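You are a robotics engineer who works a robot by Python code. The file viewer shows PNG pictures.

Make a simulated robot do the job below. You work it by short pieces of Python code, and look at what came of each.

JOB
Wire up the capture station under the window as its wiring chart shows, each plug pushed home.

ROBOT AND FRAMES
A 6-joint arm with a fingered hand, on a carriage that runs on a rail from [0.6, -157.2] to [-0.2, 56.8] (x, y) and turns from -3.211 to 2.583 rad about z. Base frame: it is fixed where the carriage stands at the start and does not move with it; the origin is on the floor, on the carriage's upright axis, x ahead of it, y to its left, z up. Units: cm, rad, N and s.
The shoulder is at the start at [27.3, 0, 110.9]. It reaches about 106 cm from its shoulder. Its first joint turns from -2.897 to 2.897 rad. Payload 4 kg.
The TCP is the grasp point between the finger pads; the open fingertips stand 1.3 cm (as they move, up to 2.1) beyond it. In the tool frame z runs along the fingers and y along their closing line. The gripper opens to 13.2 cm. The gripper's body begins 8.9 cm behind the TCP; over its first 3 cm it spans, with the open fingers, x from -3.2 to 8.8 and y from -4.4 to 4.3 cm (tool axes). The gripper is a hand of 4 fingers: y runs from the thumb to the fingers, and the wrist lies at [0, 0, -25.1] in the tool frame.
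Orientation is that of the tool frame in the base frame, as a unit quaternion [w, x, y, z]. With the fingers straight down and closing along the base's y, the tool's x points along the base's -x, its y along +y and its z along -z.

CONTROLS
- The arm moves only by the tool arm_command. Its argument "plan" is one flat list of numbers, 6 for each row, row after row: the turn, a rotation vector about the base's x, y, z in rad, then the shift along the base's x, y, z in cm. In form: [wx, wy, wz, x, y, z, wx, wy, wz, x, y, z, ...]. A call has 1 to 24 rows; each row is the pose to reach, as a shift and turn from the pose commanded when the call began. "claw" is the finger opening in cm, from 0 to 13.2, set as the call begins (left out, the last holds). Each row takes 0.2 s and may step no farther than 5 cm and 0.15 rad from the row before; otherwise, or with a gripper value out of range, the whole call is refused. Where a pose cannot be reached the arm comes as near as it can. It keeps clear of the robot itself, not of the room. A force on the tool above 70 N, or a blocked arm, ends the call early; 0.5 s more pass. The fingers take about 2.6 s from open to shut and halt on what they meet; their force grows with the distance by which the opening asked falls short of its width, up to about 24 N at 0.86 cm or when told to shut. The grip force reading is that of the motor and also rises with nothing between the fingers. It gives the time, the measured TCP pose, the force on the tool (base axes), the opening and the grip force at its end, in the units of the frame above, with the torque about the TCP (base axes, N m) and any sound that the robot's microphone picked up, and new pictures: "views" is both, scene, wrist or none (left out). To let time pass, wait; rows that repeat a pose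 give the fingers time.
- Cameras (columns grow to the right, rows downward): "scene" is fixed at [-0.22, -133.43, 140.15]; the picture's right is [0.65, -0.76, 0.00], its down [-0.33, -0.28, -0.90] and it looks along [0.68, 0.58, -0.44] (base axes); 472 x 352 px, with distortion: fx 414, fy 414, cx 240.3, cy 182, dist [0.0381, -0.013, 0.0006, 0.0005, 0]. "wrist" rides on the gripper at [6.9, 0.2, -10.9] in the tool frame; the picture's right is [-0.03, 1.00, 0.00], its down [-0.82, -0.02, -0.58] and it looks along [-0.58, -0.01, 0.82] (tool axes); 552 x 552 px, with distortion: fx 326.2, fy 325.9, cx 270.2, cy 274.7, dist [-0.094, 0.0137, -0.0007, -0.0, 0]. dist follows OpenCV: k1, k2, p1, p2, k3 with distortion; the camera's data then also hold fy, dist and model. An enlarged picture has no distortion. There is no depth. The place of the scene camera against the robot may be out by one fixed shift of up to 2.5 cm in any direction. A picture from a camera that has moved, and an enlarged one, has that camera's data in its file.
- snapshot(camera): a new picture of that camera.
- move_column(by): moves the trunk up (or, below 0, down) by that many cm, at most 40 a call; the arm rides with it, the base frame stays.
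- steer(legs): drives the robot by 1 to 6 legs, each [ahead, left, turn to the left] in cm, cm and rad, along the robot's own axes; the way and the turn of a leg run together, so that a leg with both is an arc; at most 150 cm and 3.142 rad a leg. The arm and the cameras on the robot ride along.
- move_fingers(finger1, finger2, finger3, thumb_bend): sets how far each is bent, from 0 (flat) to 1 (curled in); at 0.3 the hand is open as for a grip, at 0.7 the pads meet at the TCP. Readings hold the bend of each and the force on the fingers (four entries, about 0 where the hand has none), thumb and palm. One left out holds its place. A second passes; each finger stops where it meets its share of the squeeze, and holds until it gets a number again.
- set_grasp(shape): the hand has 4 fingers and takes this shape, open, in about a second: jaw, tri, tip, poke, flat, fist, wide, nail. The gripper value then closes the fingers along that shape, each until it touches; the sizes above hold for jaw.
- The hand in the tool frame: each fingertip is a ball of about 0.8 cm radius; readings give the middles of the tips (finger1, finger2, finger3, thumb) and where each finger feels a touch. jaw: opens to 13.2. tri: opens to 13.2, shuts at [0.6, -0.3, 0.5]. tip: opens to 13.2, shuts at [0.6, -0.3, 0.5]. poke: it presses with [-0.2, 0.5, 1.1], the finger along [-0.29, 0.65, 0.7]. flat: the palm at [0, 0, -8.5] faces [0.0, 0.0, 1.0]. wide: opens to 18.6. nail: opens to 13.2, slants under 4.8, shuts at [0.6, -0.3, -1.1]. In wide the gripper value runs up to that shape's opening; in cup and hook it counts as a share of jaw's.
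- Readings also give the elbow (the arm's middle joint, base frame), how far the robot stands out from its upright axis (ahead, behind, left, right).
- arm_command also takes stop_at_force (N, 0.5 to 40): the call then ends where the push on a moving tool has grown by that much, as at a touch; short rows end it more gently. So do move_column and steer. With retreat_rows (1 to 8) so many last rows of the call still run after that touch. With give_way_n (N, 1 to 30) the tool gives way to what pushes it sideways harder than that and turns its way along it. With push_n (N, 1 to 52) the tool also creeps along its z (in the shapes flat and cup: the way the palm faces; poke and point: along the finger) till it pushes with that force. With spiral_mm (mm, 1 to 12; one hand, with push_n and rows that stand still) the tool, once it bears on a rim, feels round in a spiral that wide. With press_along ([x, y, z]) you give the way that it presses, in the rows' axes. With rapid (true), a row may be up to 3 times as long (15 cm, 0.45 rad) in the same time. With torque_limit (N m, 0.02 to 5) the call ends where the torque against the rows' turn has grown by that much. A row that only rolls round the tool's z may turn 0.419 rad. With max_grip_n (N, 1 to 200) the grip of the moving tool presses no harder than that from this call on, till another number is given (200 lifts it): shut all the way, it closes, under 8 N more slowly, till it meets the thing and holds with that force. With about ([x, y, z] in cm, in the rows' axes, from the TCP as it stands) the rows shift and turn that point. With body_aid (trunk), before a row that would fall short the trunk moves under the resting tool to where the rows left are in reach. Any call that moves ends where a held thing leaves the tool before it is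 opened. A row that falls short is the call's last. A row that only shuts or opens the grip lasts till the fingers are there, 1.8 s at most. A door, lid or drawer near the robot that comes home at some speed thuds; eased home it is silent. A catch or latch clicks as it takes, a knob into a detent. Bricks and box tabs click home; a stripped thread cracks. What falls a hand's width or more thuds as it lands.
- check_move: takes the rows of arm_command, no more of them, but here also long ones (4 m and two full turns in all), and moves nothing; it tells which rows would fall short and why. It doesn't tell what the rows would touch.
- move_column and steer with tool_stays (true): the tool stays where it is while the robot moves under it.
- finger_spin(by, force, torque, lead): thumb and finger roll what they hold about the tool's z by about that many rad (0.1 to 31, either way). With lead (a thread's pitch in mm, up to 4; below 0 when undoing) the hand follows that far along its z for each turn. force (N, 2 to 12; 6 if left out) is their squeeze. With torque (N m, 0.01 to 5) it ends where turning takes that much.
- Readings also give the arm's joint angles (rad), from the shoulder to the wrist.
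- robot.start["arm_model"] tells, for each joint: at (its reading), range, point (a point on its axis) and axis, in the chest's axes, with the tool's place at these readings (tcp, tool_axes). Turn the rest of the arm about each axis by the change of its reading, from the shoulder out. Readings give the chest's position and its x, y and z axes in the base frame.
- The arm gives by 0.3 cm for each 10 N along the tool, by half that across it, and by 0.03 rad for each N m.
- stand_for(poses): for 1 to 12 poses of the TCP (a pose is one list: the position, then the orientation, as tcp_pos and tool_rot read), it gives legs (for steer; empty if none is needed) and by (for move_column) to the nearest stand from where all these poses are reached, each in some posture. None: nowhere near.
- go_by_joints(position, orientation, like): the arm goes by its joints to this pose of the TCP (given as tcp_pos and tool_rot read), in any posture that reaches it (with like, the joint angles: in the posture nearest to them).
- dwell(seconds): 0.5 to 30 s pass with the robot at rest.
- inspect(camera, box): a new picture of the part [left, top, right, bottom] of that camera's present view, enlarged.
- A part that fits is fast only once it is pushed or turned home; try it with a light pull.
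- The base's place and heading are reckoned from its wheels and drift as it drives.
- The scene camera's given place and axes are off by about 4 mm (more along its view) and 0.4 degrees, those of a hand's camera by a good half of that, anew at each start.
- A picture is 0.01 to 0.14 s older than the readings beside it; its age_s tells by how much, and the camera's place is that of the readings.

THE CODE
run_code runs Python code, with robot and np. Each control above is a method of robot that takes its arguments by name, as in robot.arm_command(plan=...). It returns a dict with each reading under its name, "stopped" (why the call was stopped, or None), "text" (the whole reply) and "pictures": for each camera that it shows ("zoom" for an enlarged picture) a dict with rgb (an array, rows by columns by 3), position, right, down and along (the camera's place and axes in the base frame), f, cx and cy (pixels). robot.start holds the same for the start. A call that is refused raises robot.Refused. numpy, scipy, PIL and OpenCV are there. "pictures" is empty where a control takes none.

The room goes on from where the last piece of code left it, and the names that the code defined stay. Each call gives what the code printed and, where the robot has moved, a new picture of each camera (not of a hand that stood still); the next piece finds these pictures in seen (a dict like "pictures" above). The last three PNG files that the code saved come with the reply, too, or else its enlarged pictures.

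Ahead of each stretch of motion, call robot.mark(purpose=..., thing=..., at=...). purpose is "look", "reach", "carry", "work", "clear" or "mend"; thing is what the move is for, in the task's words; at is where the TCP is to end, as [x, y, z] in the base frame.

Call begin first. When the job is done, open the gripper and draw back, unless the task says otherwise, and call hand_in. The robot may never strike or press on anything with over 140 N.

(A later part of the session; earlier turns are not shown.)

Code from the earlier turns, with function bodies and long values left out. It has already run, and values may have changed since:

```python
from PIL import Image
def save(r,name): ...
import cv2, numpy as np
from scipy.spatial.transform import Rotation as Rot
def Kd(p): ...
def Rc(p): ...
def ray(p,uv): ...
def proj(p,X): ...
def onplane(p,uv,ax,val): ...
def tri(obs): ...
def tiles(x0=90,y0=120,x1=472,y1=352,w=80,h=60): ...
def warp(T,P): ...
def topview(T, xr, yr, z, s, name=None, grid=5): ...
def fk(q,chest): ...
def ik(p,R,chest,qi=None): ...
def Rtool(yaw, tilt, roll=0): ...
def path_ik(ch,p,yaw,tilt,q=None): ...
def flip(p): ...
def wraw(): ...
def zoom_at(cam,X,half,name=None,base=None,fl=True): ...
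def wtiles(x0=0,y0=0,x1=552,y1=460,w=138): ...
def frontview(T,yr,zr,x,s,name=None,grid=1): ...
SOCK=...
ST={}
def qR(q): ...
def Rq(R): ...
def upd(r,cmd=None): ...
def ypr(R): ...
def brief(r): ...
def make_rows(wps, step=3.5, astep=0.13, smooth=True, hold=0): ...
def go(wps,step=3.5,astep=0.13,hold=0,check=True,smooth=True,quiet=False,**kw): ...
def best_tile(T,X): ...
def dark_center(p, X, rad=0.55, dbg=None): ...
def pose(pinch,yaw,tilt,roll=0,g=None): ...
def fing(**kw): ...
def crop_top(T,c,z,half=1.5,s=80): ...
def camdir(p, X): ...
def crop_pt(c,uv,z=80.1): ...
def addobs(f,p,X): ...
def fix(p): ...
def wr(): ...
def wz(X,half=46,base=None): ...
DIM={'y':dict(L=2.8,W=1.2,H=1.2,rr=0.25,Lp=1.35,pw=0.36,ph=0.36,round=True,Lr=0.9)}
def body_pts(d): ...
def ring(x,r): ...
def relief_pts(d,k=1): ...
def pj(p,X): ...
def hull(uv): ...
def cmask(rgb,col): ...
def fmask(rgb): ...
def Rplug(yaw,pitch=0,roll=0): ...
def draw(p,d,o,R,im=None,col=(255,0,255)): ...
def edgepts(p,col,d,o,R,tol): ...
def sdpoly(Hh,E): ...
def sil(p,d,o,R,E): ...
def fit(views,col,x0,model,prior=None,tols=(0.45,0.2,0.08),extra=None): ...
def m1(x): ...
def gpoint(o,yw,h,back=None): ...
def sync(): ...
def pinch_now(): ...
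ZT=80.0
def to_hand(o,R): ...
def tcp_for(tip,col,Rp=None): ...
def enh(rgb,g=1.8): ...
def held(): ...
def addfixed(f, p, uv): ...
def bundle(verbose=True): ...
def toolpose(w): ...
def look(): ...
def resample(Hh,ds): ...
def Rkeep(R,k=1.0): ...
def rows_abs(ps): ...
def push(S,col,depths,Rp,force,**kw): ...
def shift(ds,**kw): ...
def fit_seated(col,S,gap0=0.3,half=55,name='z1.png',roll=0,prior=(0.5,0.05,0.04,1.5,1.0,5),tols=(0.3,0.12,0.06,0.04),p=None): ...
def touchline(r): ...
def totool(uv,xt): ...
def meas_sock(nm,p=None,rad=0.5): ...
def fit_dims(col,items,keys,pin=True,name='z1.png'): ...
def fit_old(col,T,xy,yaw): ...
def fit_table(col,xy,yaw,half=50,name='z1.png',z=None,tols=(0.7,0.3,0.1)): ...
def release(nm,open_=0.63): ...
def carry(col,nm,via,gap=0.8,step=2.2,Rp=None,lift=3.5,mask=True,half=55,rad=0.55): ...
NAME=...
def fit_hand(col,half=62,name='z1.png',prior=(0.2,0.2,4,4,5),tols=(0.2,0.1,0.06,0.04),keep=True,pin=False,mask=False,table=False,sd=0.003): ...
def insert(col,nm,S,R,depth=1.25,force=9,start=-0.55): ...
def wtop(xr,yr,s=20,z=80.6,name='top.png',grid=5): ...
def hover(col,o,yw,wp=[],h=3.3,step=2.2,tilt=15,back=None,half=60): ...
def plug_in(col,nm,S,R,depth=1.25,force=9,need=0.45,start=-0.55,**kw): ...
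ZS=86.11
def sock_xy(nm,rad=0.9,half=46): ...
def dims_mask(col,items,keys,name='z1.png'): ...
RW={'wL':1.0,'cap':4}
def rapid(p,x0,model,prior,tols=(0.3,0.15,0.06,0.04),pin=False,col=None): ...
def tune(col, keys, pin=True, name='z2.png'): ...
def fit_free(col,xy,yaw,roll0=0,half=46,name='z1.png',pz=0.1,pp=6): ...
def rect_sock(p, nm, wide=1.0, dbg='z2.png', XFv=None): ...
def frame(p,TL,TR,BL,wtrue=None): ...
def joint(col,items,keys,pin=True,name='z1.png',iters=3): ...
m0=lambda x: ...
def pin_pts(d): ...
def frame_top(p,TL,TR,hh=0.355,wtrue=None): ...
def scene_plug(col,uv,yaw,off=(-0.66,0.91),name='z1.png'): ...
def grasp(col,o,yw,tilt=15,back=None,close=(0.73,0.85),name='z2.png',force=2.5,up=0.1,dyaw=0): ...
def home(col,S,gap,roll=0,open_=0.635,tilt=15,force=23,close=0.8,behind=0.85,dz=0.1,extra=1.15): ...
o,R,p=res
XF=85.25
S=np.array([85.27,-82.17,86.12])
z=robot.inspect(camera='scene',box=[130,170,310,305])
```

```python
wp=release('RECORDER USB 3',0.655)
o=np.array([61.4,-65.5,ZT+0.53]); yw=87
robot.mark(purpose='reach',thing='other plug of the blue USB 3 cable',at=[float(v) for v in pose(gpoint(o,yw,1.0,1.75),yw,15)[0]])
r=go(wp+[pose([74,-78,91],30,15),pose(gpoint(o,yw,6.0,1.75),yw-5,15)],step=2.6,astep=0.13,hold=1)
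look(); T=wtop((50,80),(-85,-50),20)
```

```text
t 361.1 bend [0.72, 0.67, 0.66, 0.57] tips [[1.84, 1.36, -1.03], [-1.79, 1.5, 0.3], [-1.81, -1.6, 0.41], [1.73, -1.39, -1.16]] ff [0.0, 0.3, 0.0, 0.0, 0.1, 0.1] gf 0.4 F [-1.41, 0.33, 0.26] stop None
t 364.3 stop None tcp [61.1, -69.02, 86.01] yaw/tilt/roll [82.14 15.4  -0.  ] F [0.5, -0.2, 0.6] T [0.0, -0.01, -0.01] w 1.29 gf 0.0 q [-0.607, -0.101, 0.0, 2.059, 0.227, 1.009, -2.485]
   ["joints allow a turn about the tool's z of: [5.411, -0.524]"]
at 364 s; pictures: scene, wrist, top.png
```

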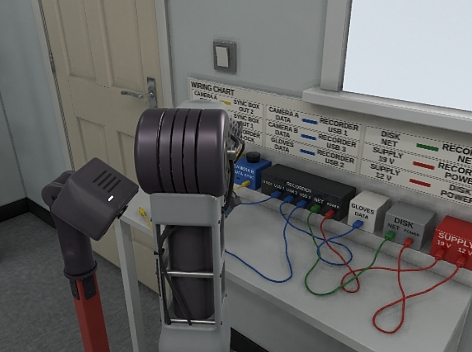

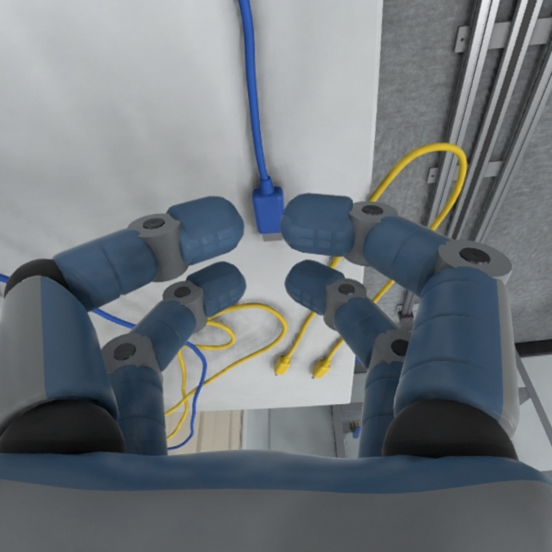

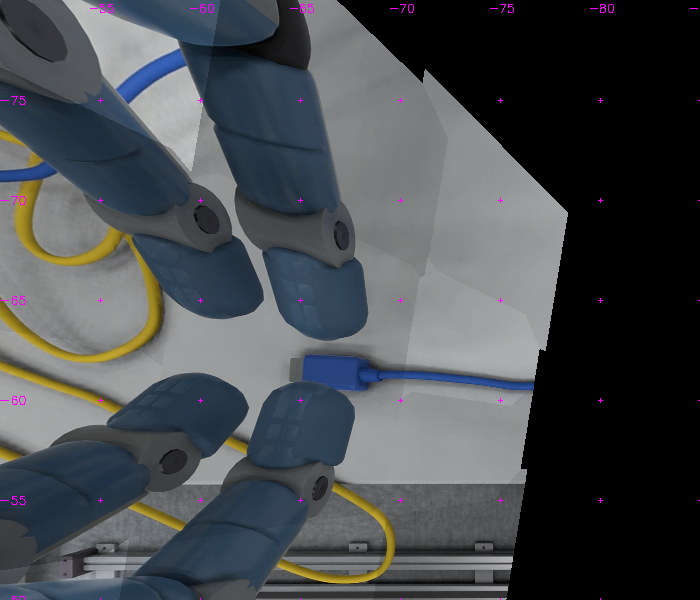

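```python
RW.update(wL=0.3,cap=10)
o,yw=fit_table('b',(61.45,-65.2),87,60,'z0.png')
r=fing(finger2=0.62,finger3=0.62); look()
o,yw=hover('b',o,yw,back=1.75)
```

```text
plug front [ 61.4  -65.37] z 80.53 yaw 87.4 [249] 0.031
t 365.1 bend [0.72, 0.62, 0.62, 0.53] tips [[1.84, 1.36, -1.03], [-1.81, 2.12, 0.5], [-1.78, -2.12, 0.5], [1.73, -1.39, -1.16]] ff [0.0, 0.0, 0.1, 0.0, 0.1, 0.0] gf 0.1 F [0.05, -0.12, -0.2] stop None
t 366.0 stop None tcp [61.08, -68.92, 83.41] yaw/tilt/roll [87.08 14.87  0.14] F [0.2, 0.3, -0.6] T [-0.02, -0.03, 0.02] w 1.29 gf 0.2 q [-0.606, -0.065, 0.0, 2.096, 0.246, 0.963, -2.595]
   ["joints allow a turn about the tool's z of: [5.585, -0.349]"]
plug front [ 61.38 -65.37] z 80.53 yaw 86.7 [296] 0.038
at 366 s; pictures: scene, wrist, z0.png, z1.png
```

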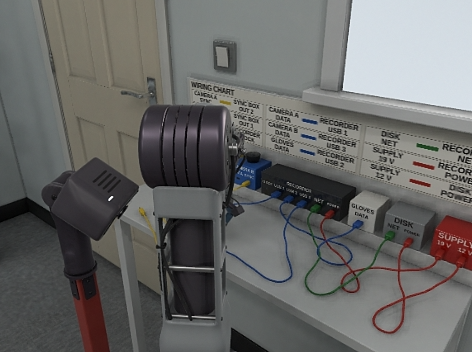

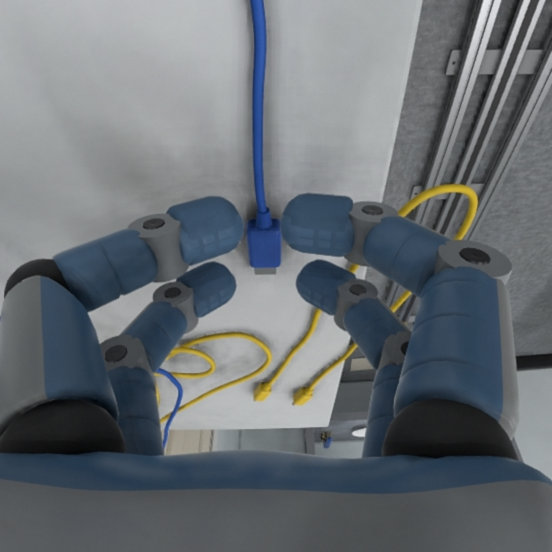

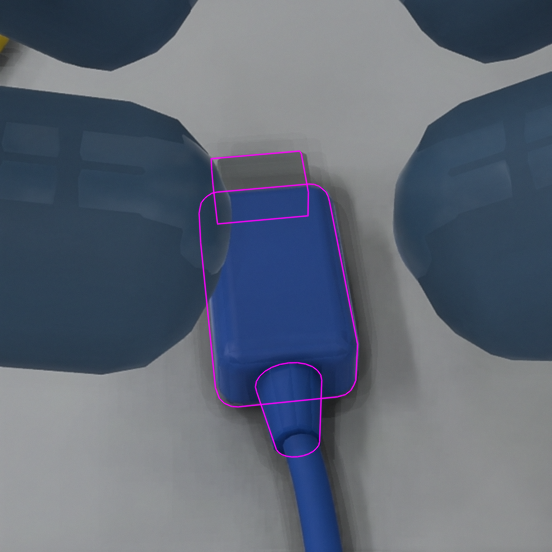

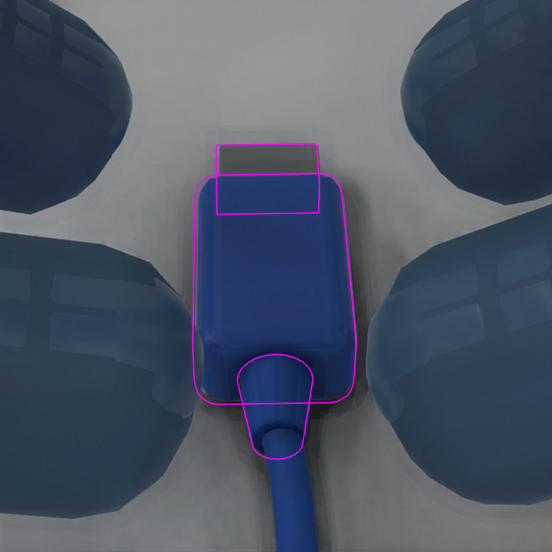

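```python
o,R,p=grasp('b',o,yw,back=1.75,close=(0.71,0.83))
```

```text
down: stop True F [-0.4, 0.3, 1.8] ff [0.0, 1.2, 0.9, 0.0, 0.0, 0.0] ['touch: [-, [-1.47, 2.02, 1.55], [-1.41, -2.01, 1.52], -]'] q [-0.6, -0.047, 0.0, 2.145, 0.265, 0.892, -2.625]
pinch [ 61.38 -67.09  81.1 ] want [ 61.28 -67.12  81.  ]
t 368.8 bend [0.72, 0.64, 0.66, 0.52] tips [[1.84, 1.36, -1.03], [-1.8, 1.75, 0.71], [-1.79, -1.42, 0.71], [1.73, -1.39, -1.16]] ff [0.0, 5.2, 1.6, 0.0, 0.1, 0.1] gf 3.0 F [-0.88, -0.03, 3.47] stop None
t 369.7 bend [0.72, 0.65, 0.67, 0.52] tips [[1.84, 1.36, -1.03], [-1.79, 1.6, 0.65], [-1.8, -1.18, 0.61], [1.73, -1.39, -1.16]] ff [0.0, 10.2, 7.0, 0.0, 0.0, 0.1] gf 9.0 F [-1.19, -0.2, 4.15] stop None
['touch: [-, [-1.63, 1.15, 0.93], [-1.76, -0.7, 0.52], -]']
in hand: change [ 0.06  0.19 -0.3  -0.46 -0.44 -0.  ] n 160 err 0.008 | tip [ 61.25 -64.42  80.53] yaw,pitch,roll [86.45 -0.46 -0.44] tips in plug frame [-1.86  0.03  0.49]
at 370 s; pictures: scene, wrist, z2.png
```

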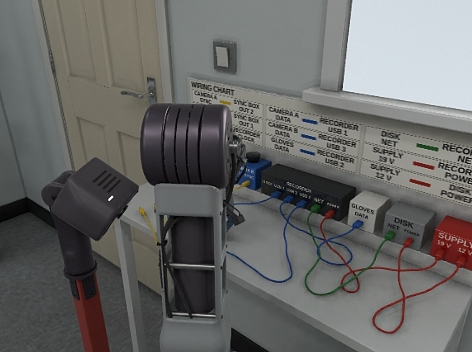

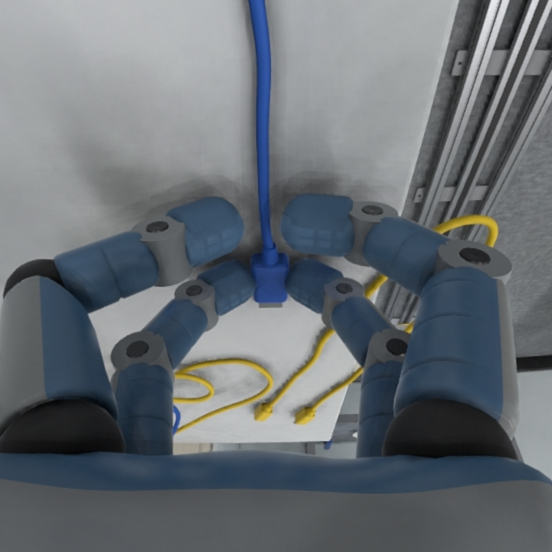

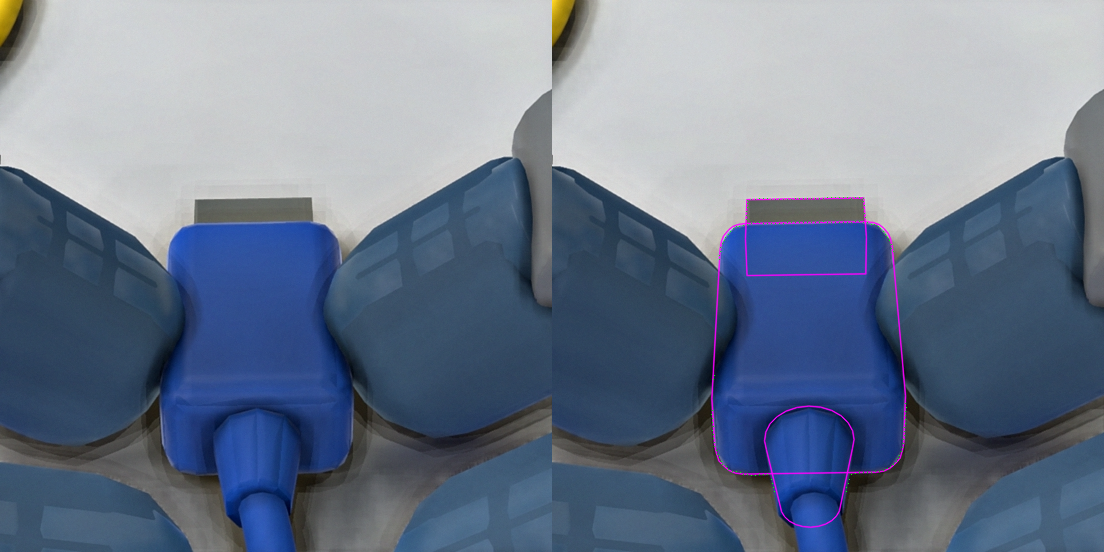

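```python
print(NAME['B_DATA'])
res=carry('b','B_DATA',[pose([67,-63,88.5],55,15),pose([75,-59.2,88.5],12,15)],lift=3.5,gap=1.0,half=55,step=2.2)
o,R,p=res
Image.fromarray(enh(p['rgb'],1.6)).save('z2.png')
```

```text
CAMERA B DATA
t 373.3 stop None tcp [79.56, -58.64, 86.52] yaw/tilt/roll [ 0.4  15.52  0.41] F [-0.6, 0.0, 0.6] T [-0.02, -0.01, 0.01] w 1.28 gf 7.4 q [-0.717, 0.368, 0.0, 1.457, -0.195, 1.114, -0.773]
   ['touch: [-, [-1.8, 0.98, 0.62], [-1.8, -0.73, 0.54], -]', "joints allow a turn about the tool's z of: [3.665, -2.094]"]
[0.0, 7.1, 7.1, 0.0, 0.0, 0.1]
in hand: change [ 0.02 -0.    0.31  1.26 -0.05 -0.  ] n 124 err 0.008 | tip [ 84.23 -58.6   85.98] yaw,pitch,roll [-0.09  1.19 -0.07] tips in plug frame [-1.86  0.03  0.48]
at 373 s; pictures: scene, wrist, z1.png, z2.png
```

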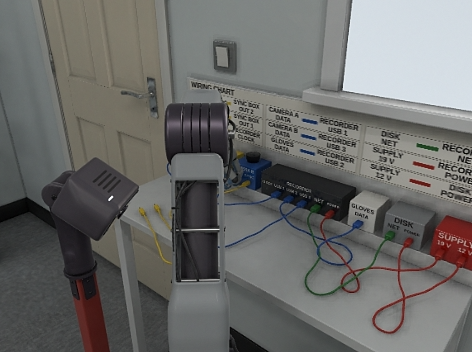

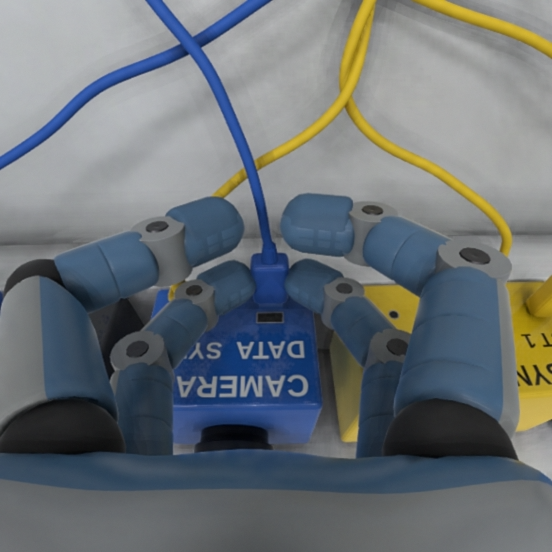

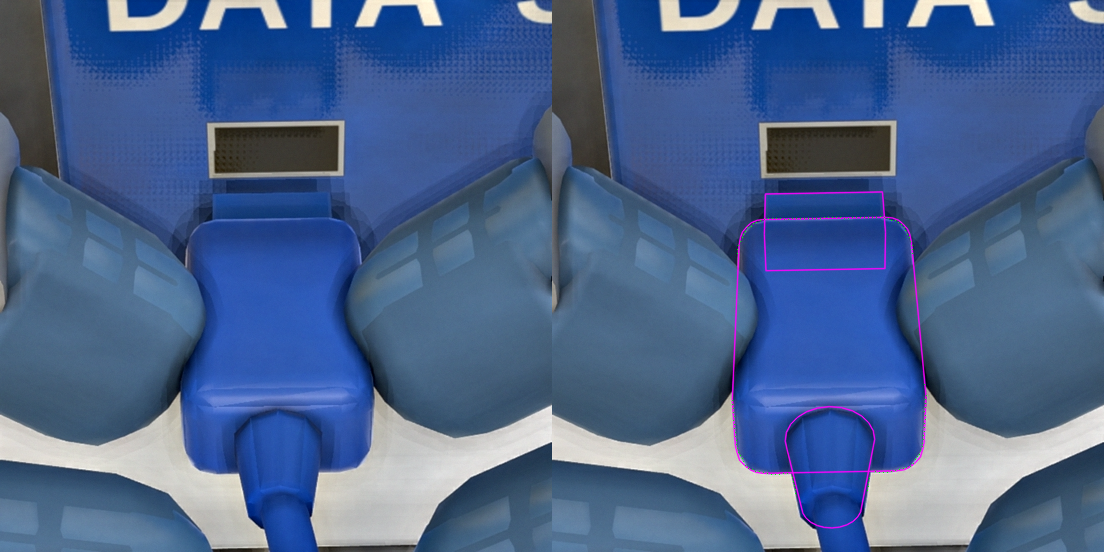

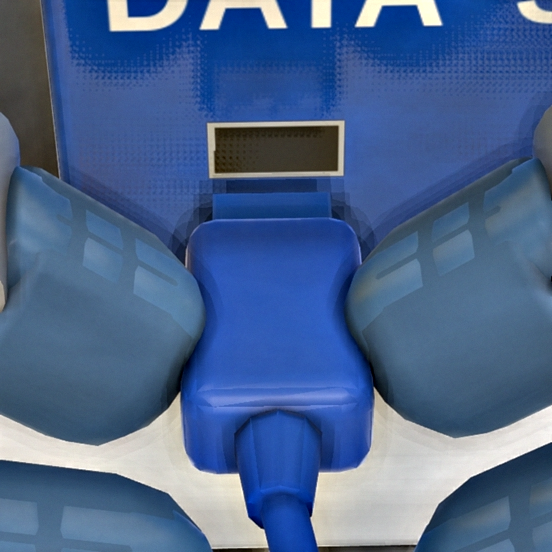

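```python
S=frame(p,(207.5,123),(345,120.5),(209,178.5),1.485)
```

```text
w 1.485 h 0.705 centre [ 85.25 -58.66  85.98] roll -0.0 -> [ 85.22 -58.66  86.  ]
at 373 s; pictures: none, as the robot has not moved
```

```python
S=np.array([85.24,-58.66,86.01]); SOCK['B_DATA']=-58.66
RW.update(wL=1.0,cap=4)
r=plug_in('b','B_DATA',S,R,depth=0.72,force=7.5,need=0.25,start=-0.6,open_=0.635)
```

```text
t 375.3 stop stopped in row 7: the force on the tool changed by as much as was asked; the commanded pose now lies on the row's line, as far along as the tool got tcp [81.0, -58.77, 86.64] yaw/tilt/roll [ 0.4  14.59  0.41] F [2.9, -0.3, -0.4] T [0.0, 0.0, -0.04] w 1.29 gf 5.6 q [-0.695, 0.4, 0.0, 1.403, -0.173, 1.143, -0.808]
   ['touch: [-, [-1.8, 1.05, 0.59], [-1.78, -0.64, 0.62], -]', "joints allow a turn about the tool's z of: [3.665, -2.094]", "stopped in row 7: the force on the tool changed by as much as was asked; the commanded pose now lies on the row's line, as far along as the tool got"]
   ff [0.0, 5.6, 5.5, 0.0, 0.0, 0.0] mean None
in hand: change [-0.01 -0.04 -0.3   9.64 -0.2   0.  ] n 134 err 0.019 | tip [ 85.58 -58.62  86.38] yaw,pitch,roll [-0.34  9.73 -0.15] tips in plug frame [-1.73  0.07  0.59]
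t 376.4 bend [0.72, 0.63, 0.63, 0.98] tips [[1.84, 1.36, -1.03], [-1.82, 2.05, 0.59], [-1.81, -2.01, 0.42], [1.73, -1.39, -1.16]] ff [0.0, 0.1, 0.0, 0.0, 0.0, 0.0] gf 0.1 F [0.61, -0.03, -0.03] stop None
seated: gap,dy,dz,yaw,pitch,roll [0.51 0.02 0.03 1.05 2.96 0.29] 202 0.01
t 378.1 bend [0.72, 0.71, 0.71, 0.56] tips [[1.84, 1.36, -1.03], [-1.74, 0.81, 0.22], [-1.83, -0.91, 0.25], [1.73, -1.39, -1.16]] ff [0.0, 6.4, 5.4, 0.1, 0.0, 0.1] gf 6.1 F [-0.43, 0.33, 0.33] stop None
['touch: [-, [-1.92, 0.33, 0.25], [-1.8, -0.25, 0.34], -]']
t 380.1 stop stopped in row 8: the force on the tool changed by as much as was asked; the commanded pose now lies on the row's line, as far along as the tool got tcp [79.68, -58.66, 85.77] yaw/tilt/roll [ 0.21 14.7  -0.14] F [-6.1, 0.5, 0.1] T [-0.01, -0.03, 0.03] w 1.3 gf 8.7 q [-0.719, 0.384, 0.0, 1.45, -0.194, 1.124, -0.771]
   ['touch: [-, [-2.05, 0.45, 0.16], [-1.95, -0.39, 0.28], -]', "joints allow a turn about the tool's z of: [3.665, -2.094]", 'heard: snap', "stopped in row 8: the force on the tool changed by as much as was asked; the commanded pose now lies on the row's line, as far along as the tool got"]
   ff [0.0, 8.6, 7.4, 0.0, 0.0, 0.0] mean None
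SNAP
at 380 s; pictures: scene, wrist, z0.png, z1.png, z2.png
```

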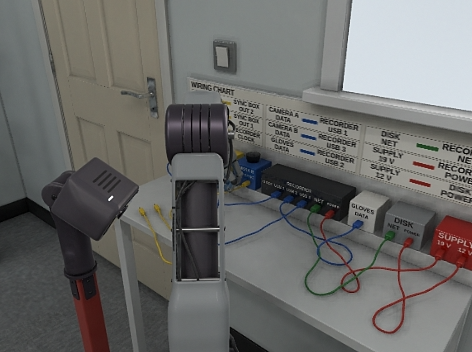

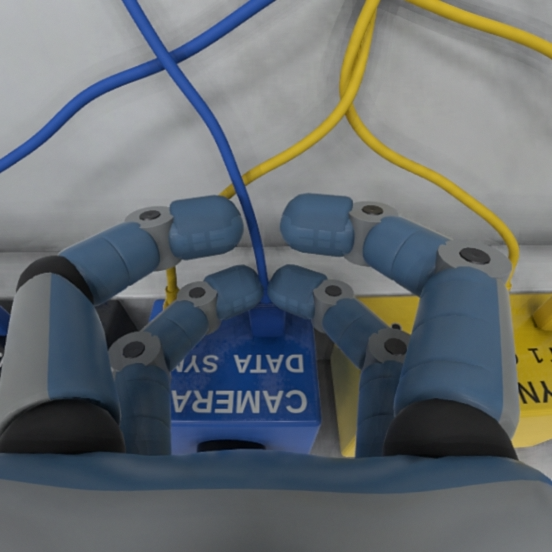

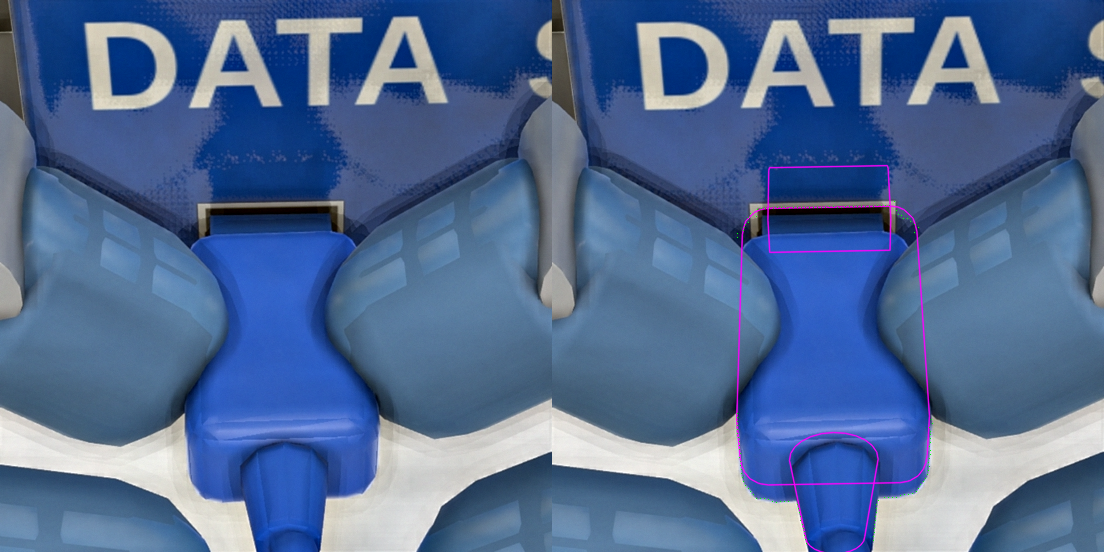

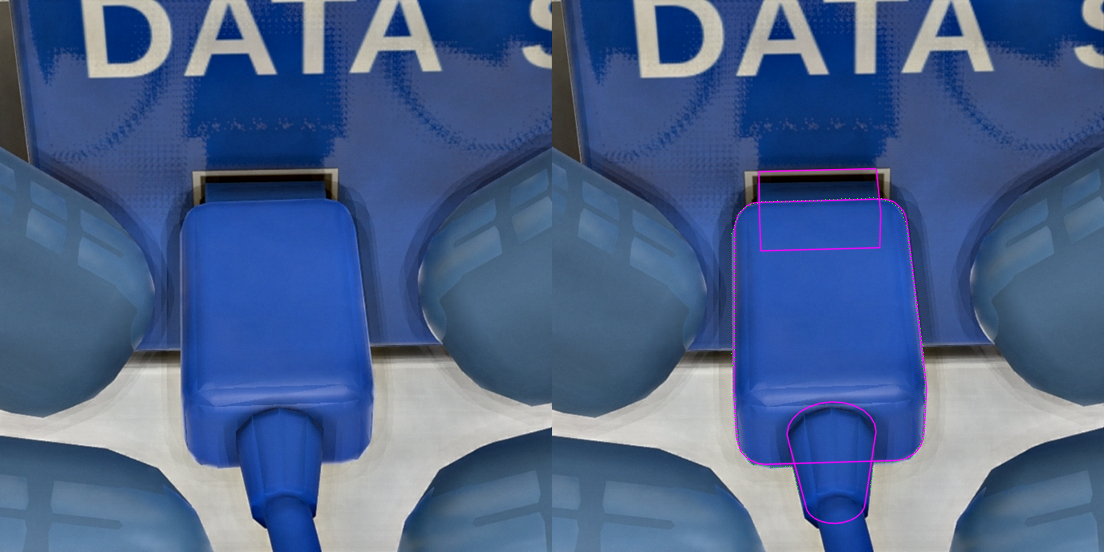

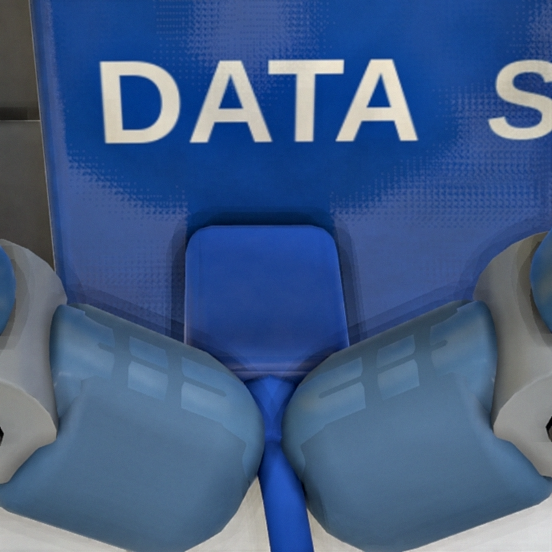

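```python
wp=release('CAMERA B DATA',0.645)
RW.update(wL=0.3,cap=10)
o=np.array([59.9,-43.1,ZT+DIM['y']['H']/2]); yw=67
robot.mark(purpose='reach',thing='plug of the last yellow cable',at=[float(v) for v in pose(gpoint(o,yw,1.0),yw,15)[0]])
o,yw=hover('y',o,yw,wp=wp+[pose([74,-55,91],22,15),pose([62,-46.5,87.5],60,15)],h=3.6,step=2.6)
T=wtop((50,80),(-65,-30),20)
```

```text
t 381.4 bend [0.72, 0.66, 0.65, 0.57] tips [[1.84, 1.36, -1.03], [-1.79, 1.66, 0.33], [-1.81, -1.69, 0.38], [1.73, -1.39, -1.16]] ff [0.0, 0.0, 0.0, 0.0, 0.0, 0.0] gf 0.1 F [-2.35, 0.22, 0.02] stop None
CHECK would fall short: row 12, 13 (row 12: the arm would meet the robot's body; short by 1.5 cm and 0.035 rad; the last pose is in reach with the trunk moved by -5.0 cm; with body_aid the robot looks for a place from which the rows are in reach)
fingertips at the last pose, as now bent (base frame): [[56.4, -47.6, 84.2], [57.7, -44.0, 83.8], [60.7, -45.2, 83.7], [58.9, -48.7, 84.2]]
numpy/_core/fromnumeric.py:3860: RuntimeWarning: Mean of empty slice.
  return _methods._mean(a, axis=axis, dtype=dtype,
numpy/_core/_methods.py:144: RuntimeWarning: invalid value encountered in scalar divide
  ret = ret.dtype.type(ret / rcount)
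plug front [ 59.9 -43.1] z 80.59 yaw 67.0 [0] nan
at 381 s; pictures: scene, wrist, z1.png, top.png
```

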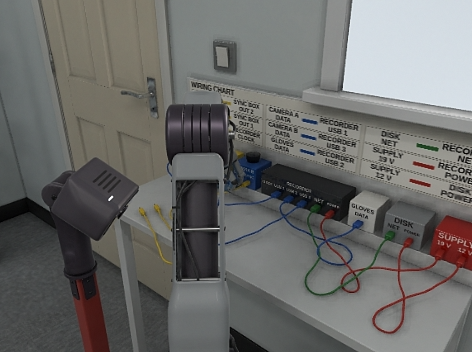

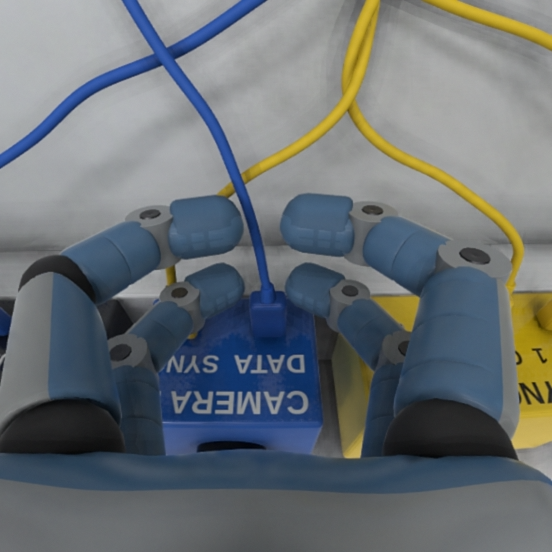

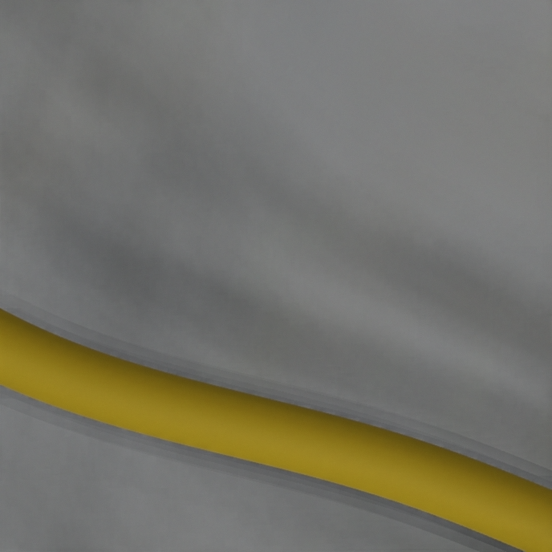

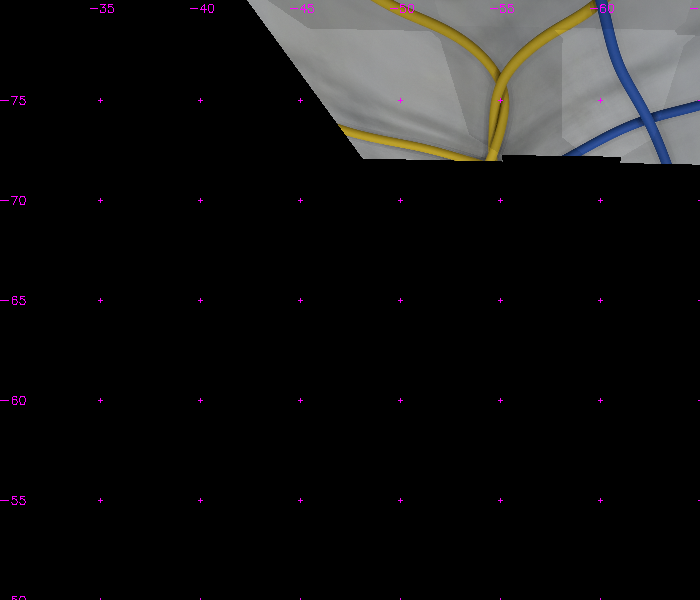

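```python
def chk(wps,dy=0,dz=0):
    w2=[(ST['cp']+[-1.2,0,4],ST['cR'])]+[(np.array(p_)-[0,dy,dz],R_) for p_,R_ in wps]
    rows=np.array([np.r_[Rot.from_matrix(R_@ST['cR'].T).as_rotvec(),p_-ST['cp']] for p_,R_ in w2])
    return robot.check_move(plan=[float(x) for x in rows.ravel()])['text'].split('\n')[0]
o1=np.array([59.9,-43.1,80.6]); o2=np.array([63.9,-44.7,80.6])
W=[pose([70,-52,90],30,15),pose(gpoint(o1,67,4),67,15),pose(gpoint(o1,67,0.5),67,15),pose([68,-52,89],40,15),pose([81,-69.6,86.5],0,15),pose([83.5,-69.6,86.5],0,15),pose([74,-60,91],30,15),pose(gpoint(o2,67,0.5),67,15),pose([74,-50,89],30,15),pose([83.5,-51.8,86.5],0,15)]
for dy in (0,8,12,16,20,25): print(dy,chk(W,dy))
print(ST['r']['text'])
```

```text
0 would fall short: row 3, 4 (row 3: the arm would meet the robot's body; short by 1.3 cm and 0.07 rad; another posture of the arm reaches the last pose; with body_aid the robot looks for a place from which the rows are in reach)
8 every row is in reach
12 every row is in reach
16 every row is in reach
20 every row is in reach
25 every row is in reach
time_s: 381.4
tcp_pos: [79.86, -58.67, 85.75]
tool_rot: [0.128, -0.001, 0.992, -0.001]
ft_force: [-0.5, 0.2, -0.7]
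mean force: [-2.35, 0.22, 0.02]
ft_torque: [0.0, -0.01, 0.04]
gripper_width: 1.29
gripper_force: 0.1
shape: fingers
bend: [0.72, 0.66, 0.65, 0.57]
finger forces: [0.0, 0.0, 0.0, 0.0, 0.0, 0.0]
fingertips: [[1.84, 1.36, -1.03], [-1.79, 1.66, 0.33], [-1.81, -1.69, 0.38], [1.73, -1.39, -1.16]]
joint angles: [-0.716, 0.386, 0.0, 1.449, -0.194, 1.122, -0.773]
elbow: [45.81, -83.57, 116.19]
trunk travel left (down, up): [-9.8, 53.1]
robot x, y, heading: [0.15, -97.34, 0.015]
stands out: [83.1, 30.0, 177.2, 83.2]
chest position: [31.07, -96.83, 78.27]
chest axes: [[0.9998, 0.0175, 0.0], [-0.0175, 0.9998, 0.0], [0.0, 0.0, 1.0]]
at 381 s; pictures: scene, wrist
```

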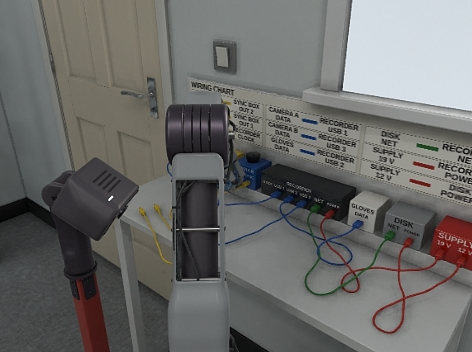

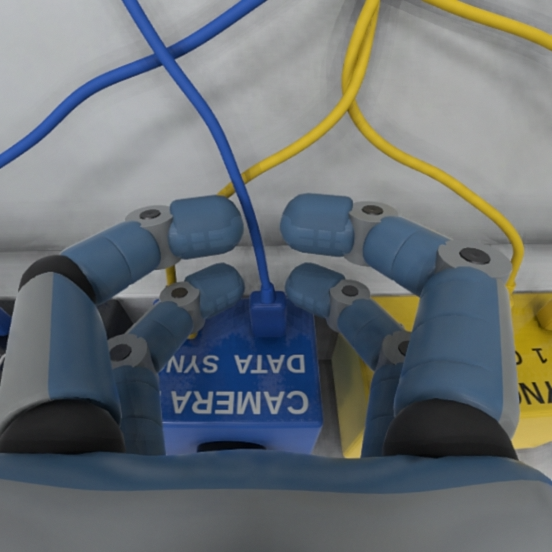

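```python
look()
o=np.array([59.9,-43.1,ZT+DIM['y']['H']/2]); yw=67
robot.mark(purpose='reach',thing='plug of the last yellow cable',at=[float(v) for v in pose(gpoint(o,yw,1.0),yw,15)[0]])
wp=[(ST['p']+[-0.7,0,1.2],ST['R']),(ST['p']+[-1.2,0,4.0],ST['R'])]
r=go(wp+[pose([73,-59,91],25,15),pose(gpoint(o,yw,8.5)+[0.6,-15,0],yw-3,15)],step=2.6)
if r is not None:
    r=robot.steer(legs=[[0.17,15,0]]); upd(r); brief(r); print([l for l in r['text'].split('\n') if 'robot x' in l])
    look(); T=wtop((50,80),(-65,-30),20)
```

```text
t 384.1 stop None tcp [58.86, -61.19, 88.52] yaw/tilt/roll [64.09 15.22 -0.17] F [0.2, -1.0, 0.0] T [0.01, -0.01, 0.01] w 1.31 gf 0.2 q [-0.852, -0.054, 0.0, 1.944, 0.073, 0.995, -1.852]
   ["joints allow a turn about the tool's z of: [4.712, -1.047]"]
t 385.6 stop None tcp [59.01, -46.59, 88.53] yaw/tilt/roll [64.11 15.18 -0.01] F [-0.3, 0.2, 0.8] T [0.01, -0.01, -0.03] w 1.31 gf 0.1 q [-0.85, -0.052, 0.0, 1.941, 0.075, 0.997, -1.854]
['robot x, y, heading: [0.59, -82.49, 0.018]']
at 386 s; pictures: scene, wrist, top.png
```

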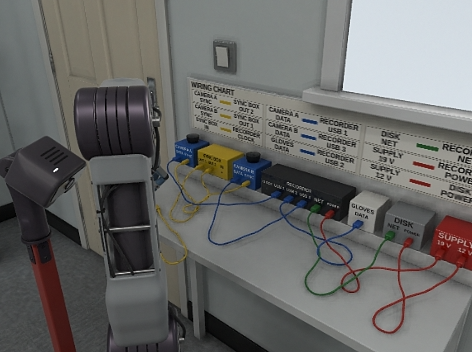

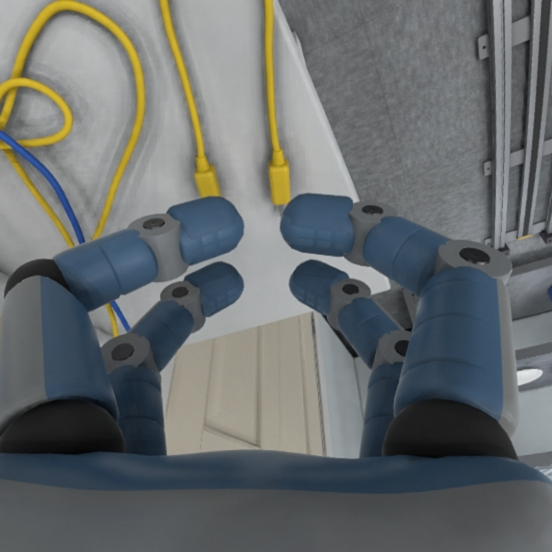

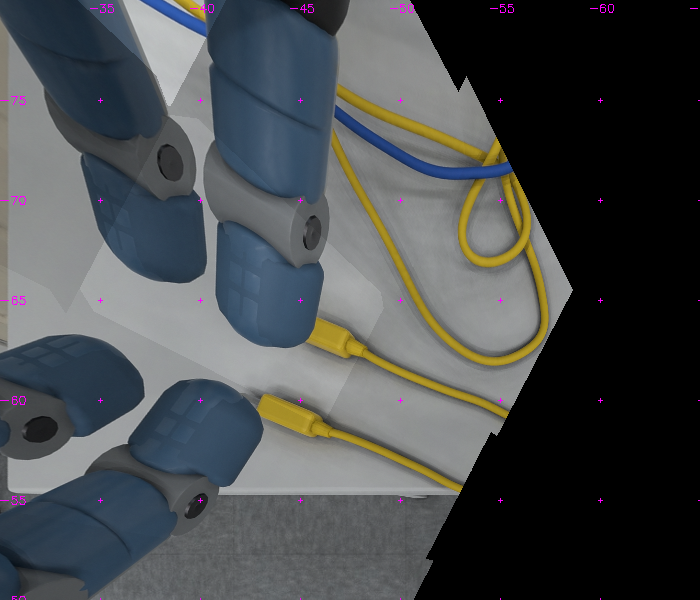

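```python
o,yw=fit_table('y',(59.8,-43.1),67,50,'z0.png')
r=fing(finger2=0.63,finger3=0.63); look()
o,yw=hover('y',o,yw)
```

```text
plug front [ 59.75 -43.22] z 80.59 yaw 67.5 [307] 0.018
t 386.9 bend [0.72, 0.63, 0.63, 0.53] tips [[1.84, 1.36, -1.03], [-1.82, 2.07, 0.47], [-1.8, -1.96, 0.47], [1.73, -1.39, -1.16]] ff [0.0, 0.0, 0.0, 0.0, 0.0, 0.0] gf 0.1 F [-0.02, 0.05, -0.03] stop None
t 387.9 stop None tcp [58.46, -46.43, 83.43] yaw/tilt/roll [67.27 15.11 -0.11] F [-0.8, 0.2, 0.1] T [-0.01, -0.01, 0.02] w 1.31 gf 0.0 q [-0.852, -0.023, 0.0, 2.051, 0.101, 0.866, -1.932]
   ["joints allow a turn about the tool's z of: [4.887, -1.047]"]
plug front [ 59.75 -43.02] z 80.59 yaw 67.0 [248] 0.017
at 388 s; pictures: scene, wrist, z0.png, z1.png
```

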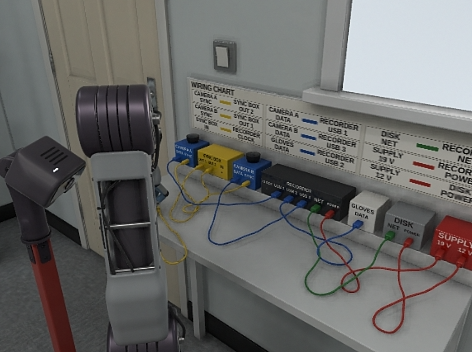

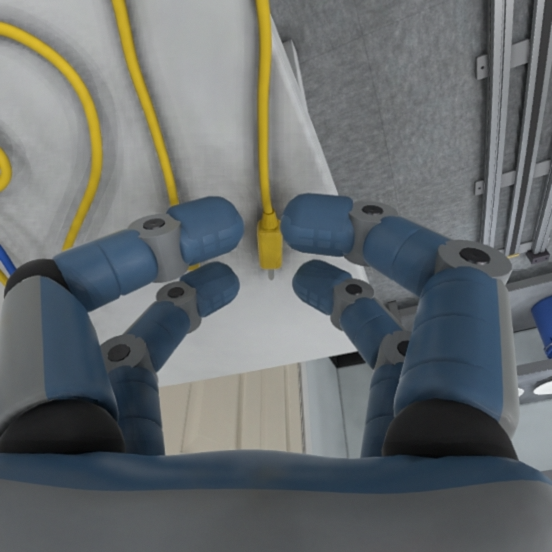

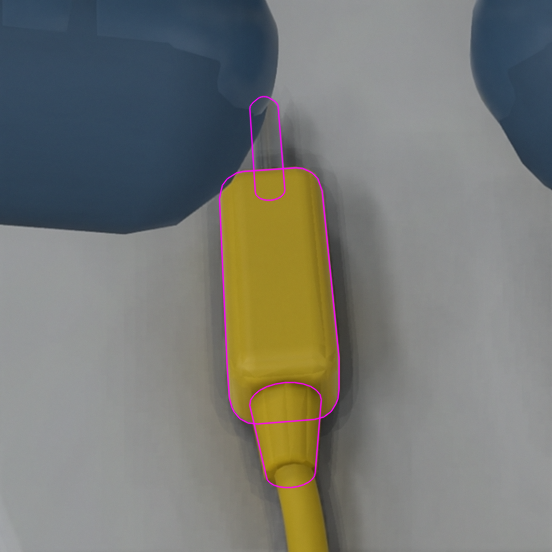

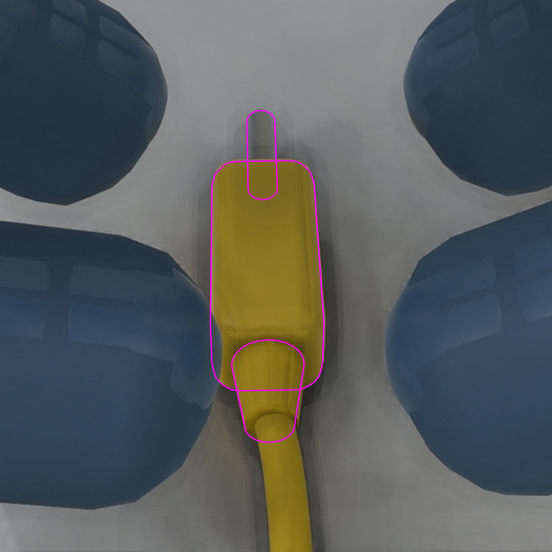

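```python
o,R,p=grasp('y',o,yw)
```

```text
down: stop True F [0.2, 0.2, 1.3] ff [0.0, 0.1, 1.6, 0.0, 0.1, 0.0] ['touch: [-, -, [-1.31, -1.9, 1.48], -]'] q [-0.859, -0.002, 0.0, 2.094, 0.105, 0.798, -1.932]
pinch [ 59.1  -44.66  81.16] want [ 59.11 -44.53  81.  ]
t 391.2 bend [0.72, 0.7, 0.66, 0.99] tips [[1.84, 1.36, -1.03], [-1.76, 0.89, 0.4], [-1.84, -1.41, 0.57], [1.73, -1.39, -1.16]] ff [0.1, 4.8, 4.5, 0.0, 0.1, 0.0] gf 4.7 F [0.17, -0.24, 0.53] stop None
t 392.1 bend [0.72, 0.7, 0.66, 0.96] tips [[1.84, 1.36, -1.03], [-1.76, 0.89, 0.4], [-1.84, -1.41, 0.57], [1.73, -1.39, -1.16]] ff [0.1, 8.1, 7.9, 0.0, 0.0, 0.1] gf 7.7 F [-0.06, -0.17, 0.68] stop None
['touch: [-, [-1.81, 0.41, 0.38], [-1.76, -0.88, 0.5], -]']
in hand: change [-0.01 -0.29  0.66  0.82  2.89  0.02] n 124 err 0.01 | tip [ 60.52 -41.86  80.71] yaw,pitch,roll [67.67  0.82  2.89] tips in plug frame [-1.76  0.02  0.46]
at 392 s; pictures: scene, wrist, z2.png
```

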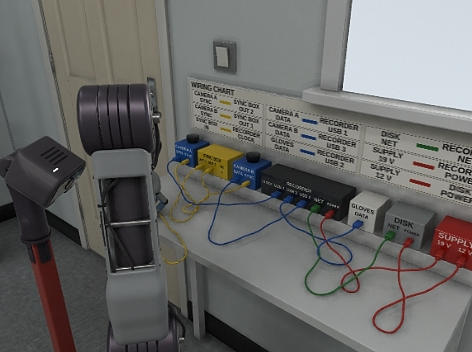

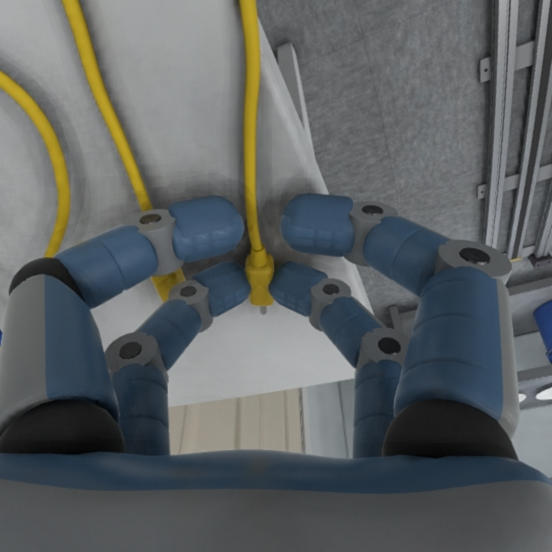

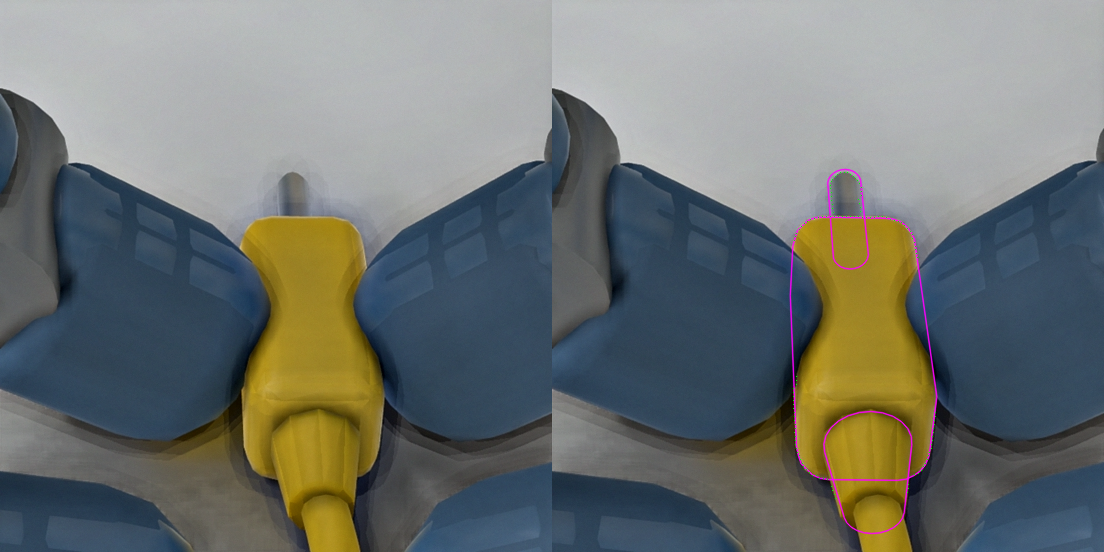

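```python
print(NAME['CLOCK'],SOCK['CLOCK'])
o,R=held(); Rp=Rkeep(R); S=np.array([XF,SOCK['CLOCK'],ZS])
robot.mark(purpose='carry',thing='yellow plug to RECORDER CLOCK',at=[float(v) for v in tcp_for(S+[DIM['y']['Lp'],0,0],'y',Rp)[0]])
wp=[(ST['p']+[0,0,3.5],ST['R']),pose([67,-50,88.5],52,15),pose([74,-63,89],18,15),tcp_for(S+[-3.4,0,0.6],'y',Rp),tcp_for(S+[-1.4,0,0],'y',Rp)]
r=go(wp,step=2.3,astep=0.13,hold=1)
o,R,p=fit_hand('y',65,pin=False,mask=False,tols=(0.3,0.15,0.06,0.04))
ps=wz(S,28,ST['w']); Image.fromarray(enh(ps['rgb'],1.6)).save('z2.png')
```

```text
RECORDER CLOCK -69.59
t 396.3 stop None tcp [78.97, -69.01, 86.46] yaw/tilt/roll [-0.36 14.48 -0.07] F [-0.3, 1.4, -0.5] T [0.03, -0.01, 0.02] w 1.33 gf 7.9 q [-0.283, 0.072, 0.0, 1.857, -0.091, 0.976, -1.225]
   ['touch: [-, [-1.78, 0.42, 0.44], [-1.79, -0.83, 0.49], -]', "joints allow a turn about the tool's z of: [4.189, -1.745]"]
in hand: change [ 0.01  0.   -0.31  1.14 -0.68 -0.  ] n 78 err 0.006 | tip [ 83.98 -69.55  86.15] yaw,pitch,roll [-0.17  1.28  2.3 ] tips in plug frame [-1.75  0.01  0.45]
at 396 s; pictures: scene, wrist, z1.png, z2.png
```

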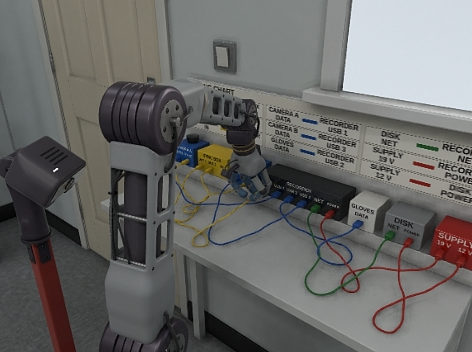

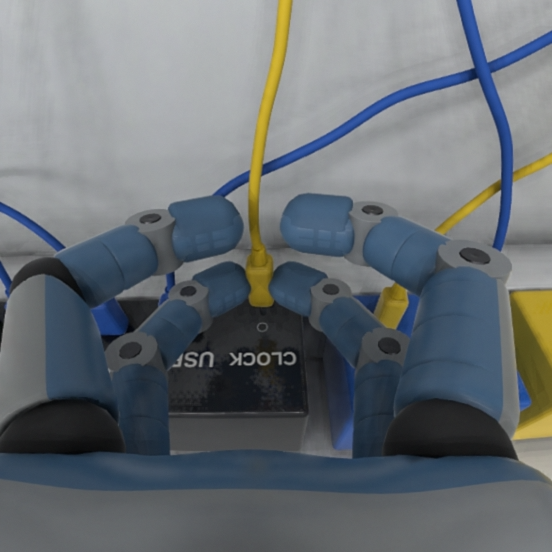

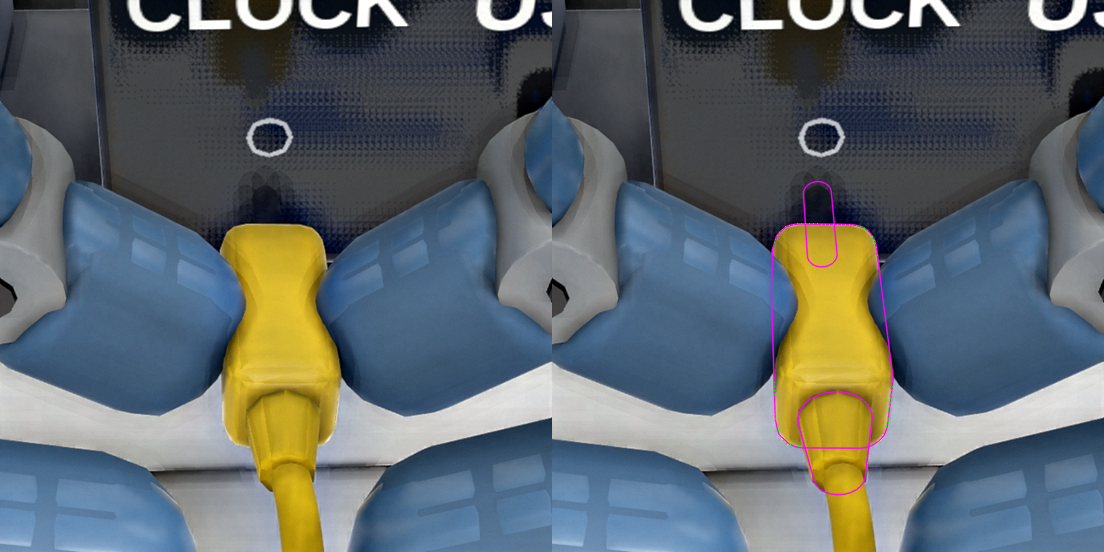

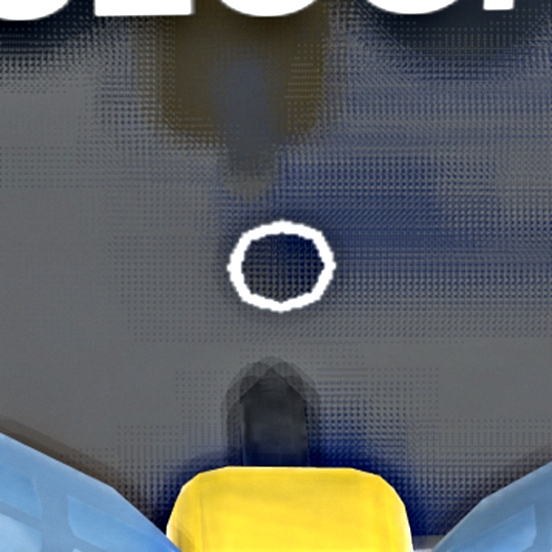

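```python
c=onplane(ps,(281.5,266.5),0,XF); print('on XF',c,'on ZS',onplane(ps,(281.5,266.5),2,ZS))
print('outer width',onplane(ps,(227,266.5),0,XF)-onplane(ps,(336,266.5),0,XF))
tip=o+R@[DIM['y']['Lp'],0,0]; print('tip',tip,proj(ps,tip) if True else '')
for x in (85.0,85.25,85.5,85.75): print(x,proj(ps,np.array([2*x-tip[0],tip[1],tip[2]])))
print(DIM['y'])
```

```text
on XF [ 85.25 -69.67  86.12] on ZS [ 85.27 -69.67  86.11]
outer width [0.   0.62 0.01]
tip [ 83.98 -69.55  86.15] [271.12 385.15]
85.0 [254.66 194.48]
85.25 [251.03 152.45]
85.5 [247.54 112.09]
85.75 [244.19  73.28]
{'L': 2.77, 'W': 1.19, 'H': 1.18, 'rr': 0.29, 'Lp': 1.37, 'pw': 0.35, 'ph': 0.35, 'round': True, 'Lr': 0.82, 'r1': 0.38, 'r2': 0.25}
at 396 s; pictures: none, as the robot has not moved
```

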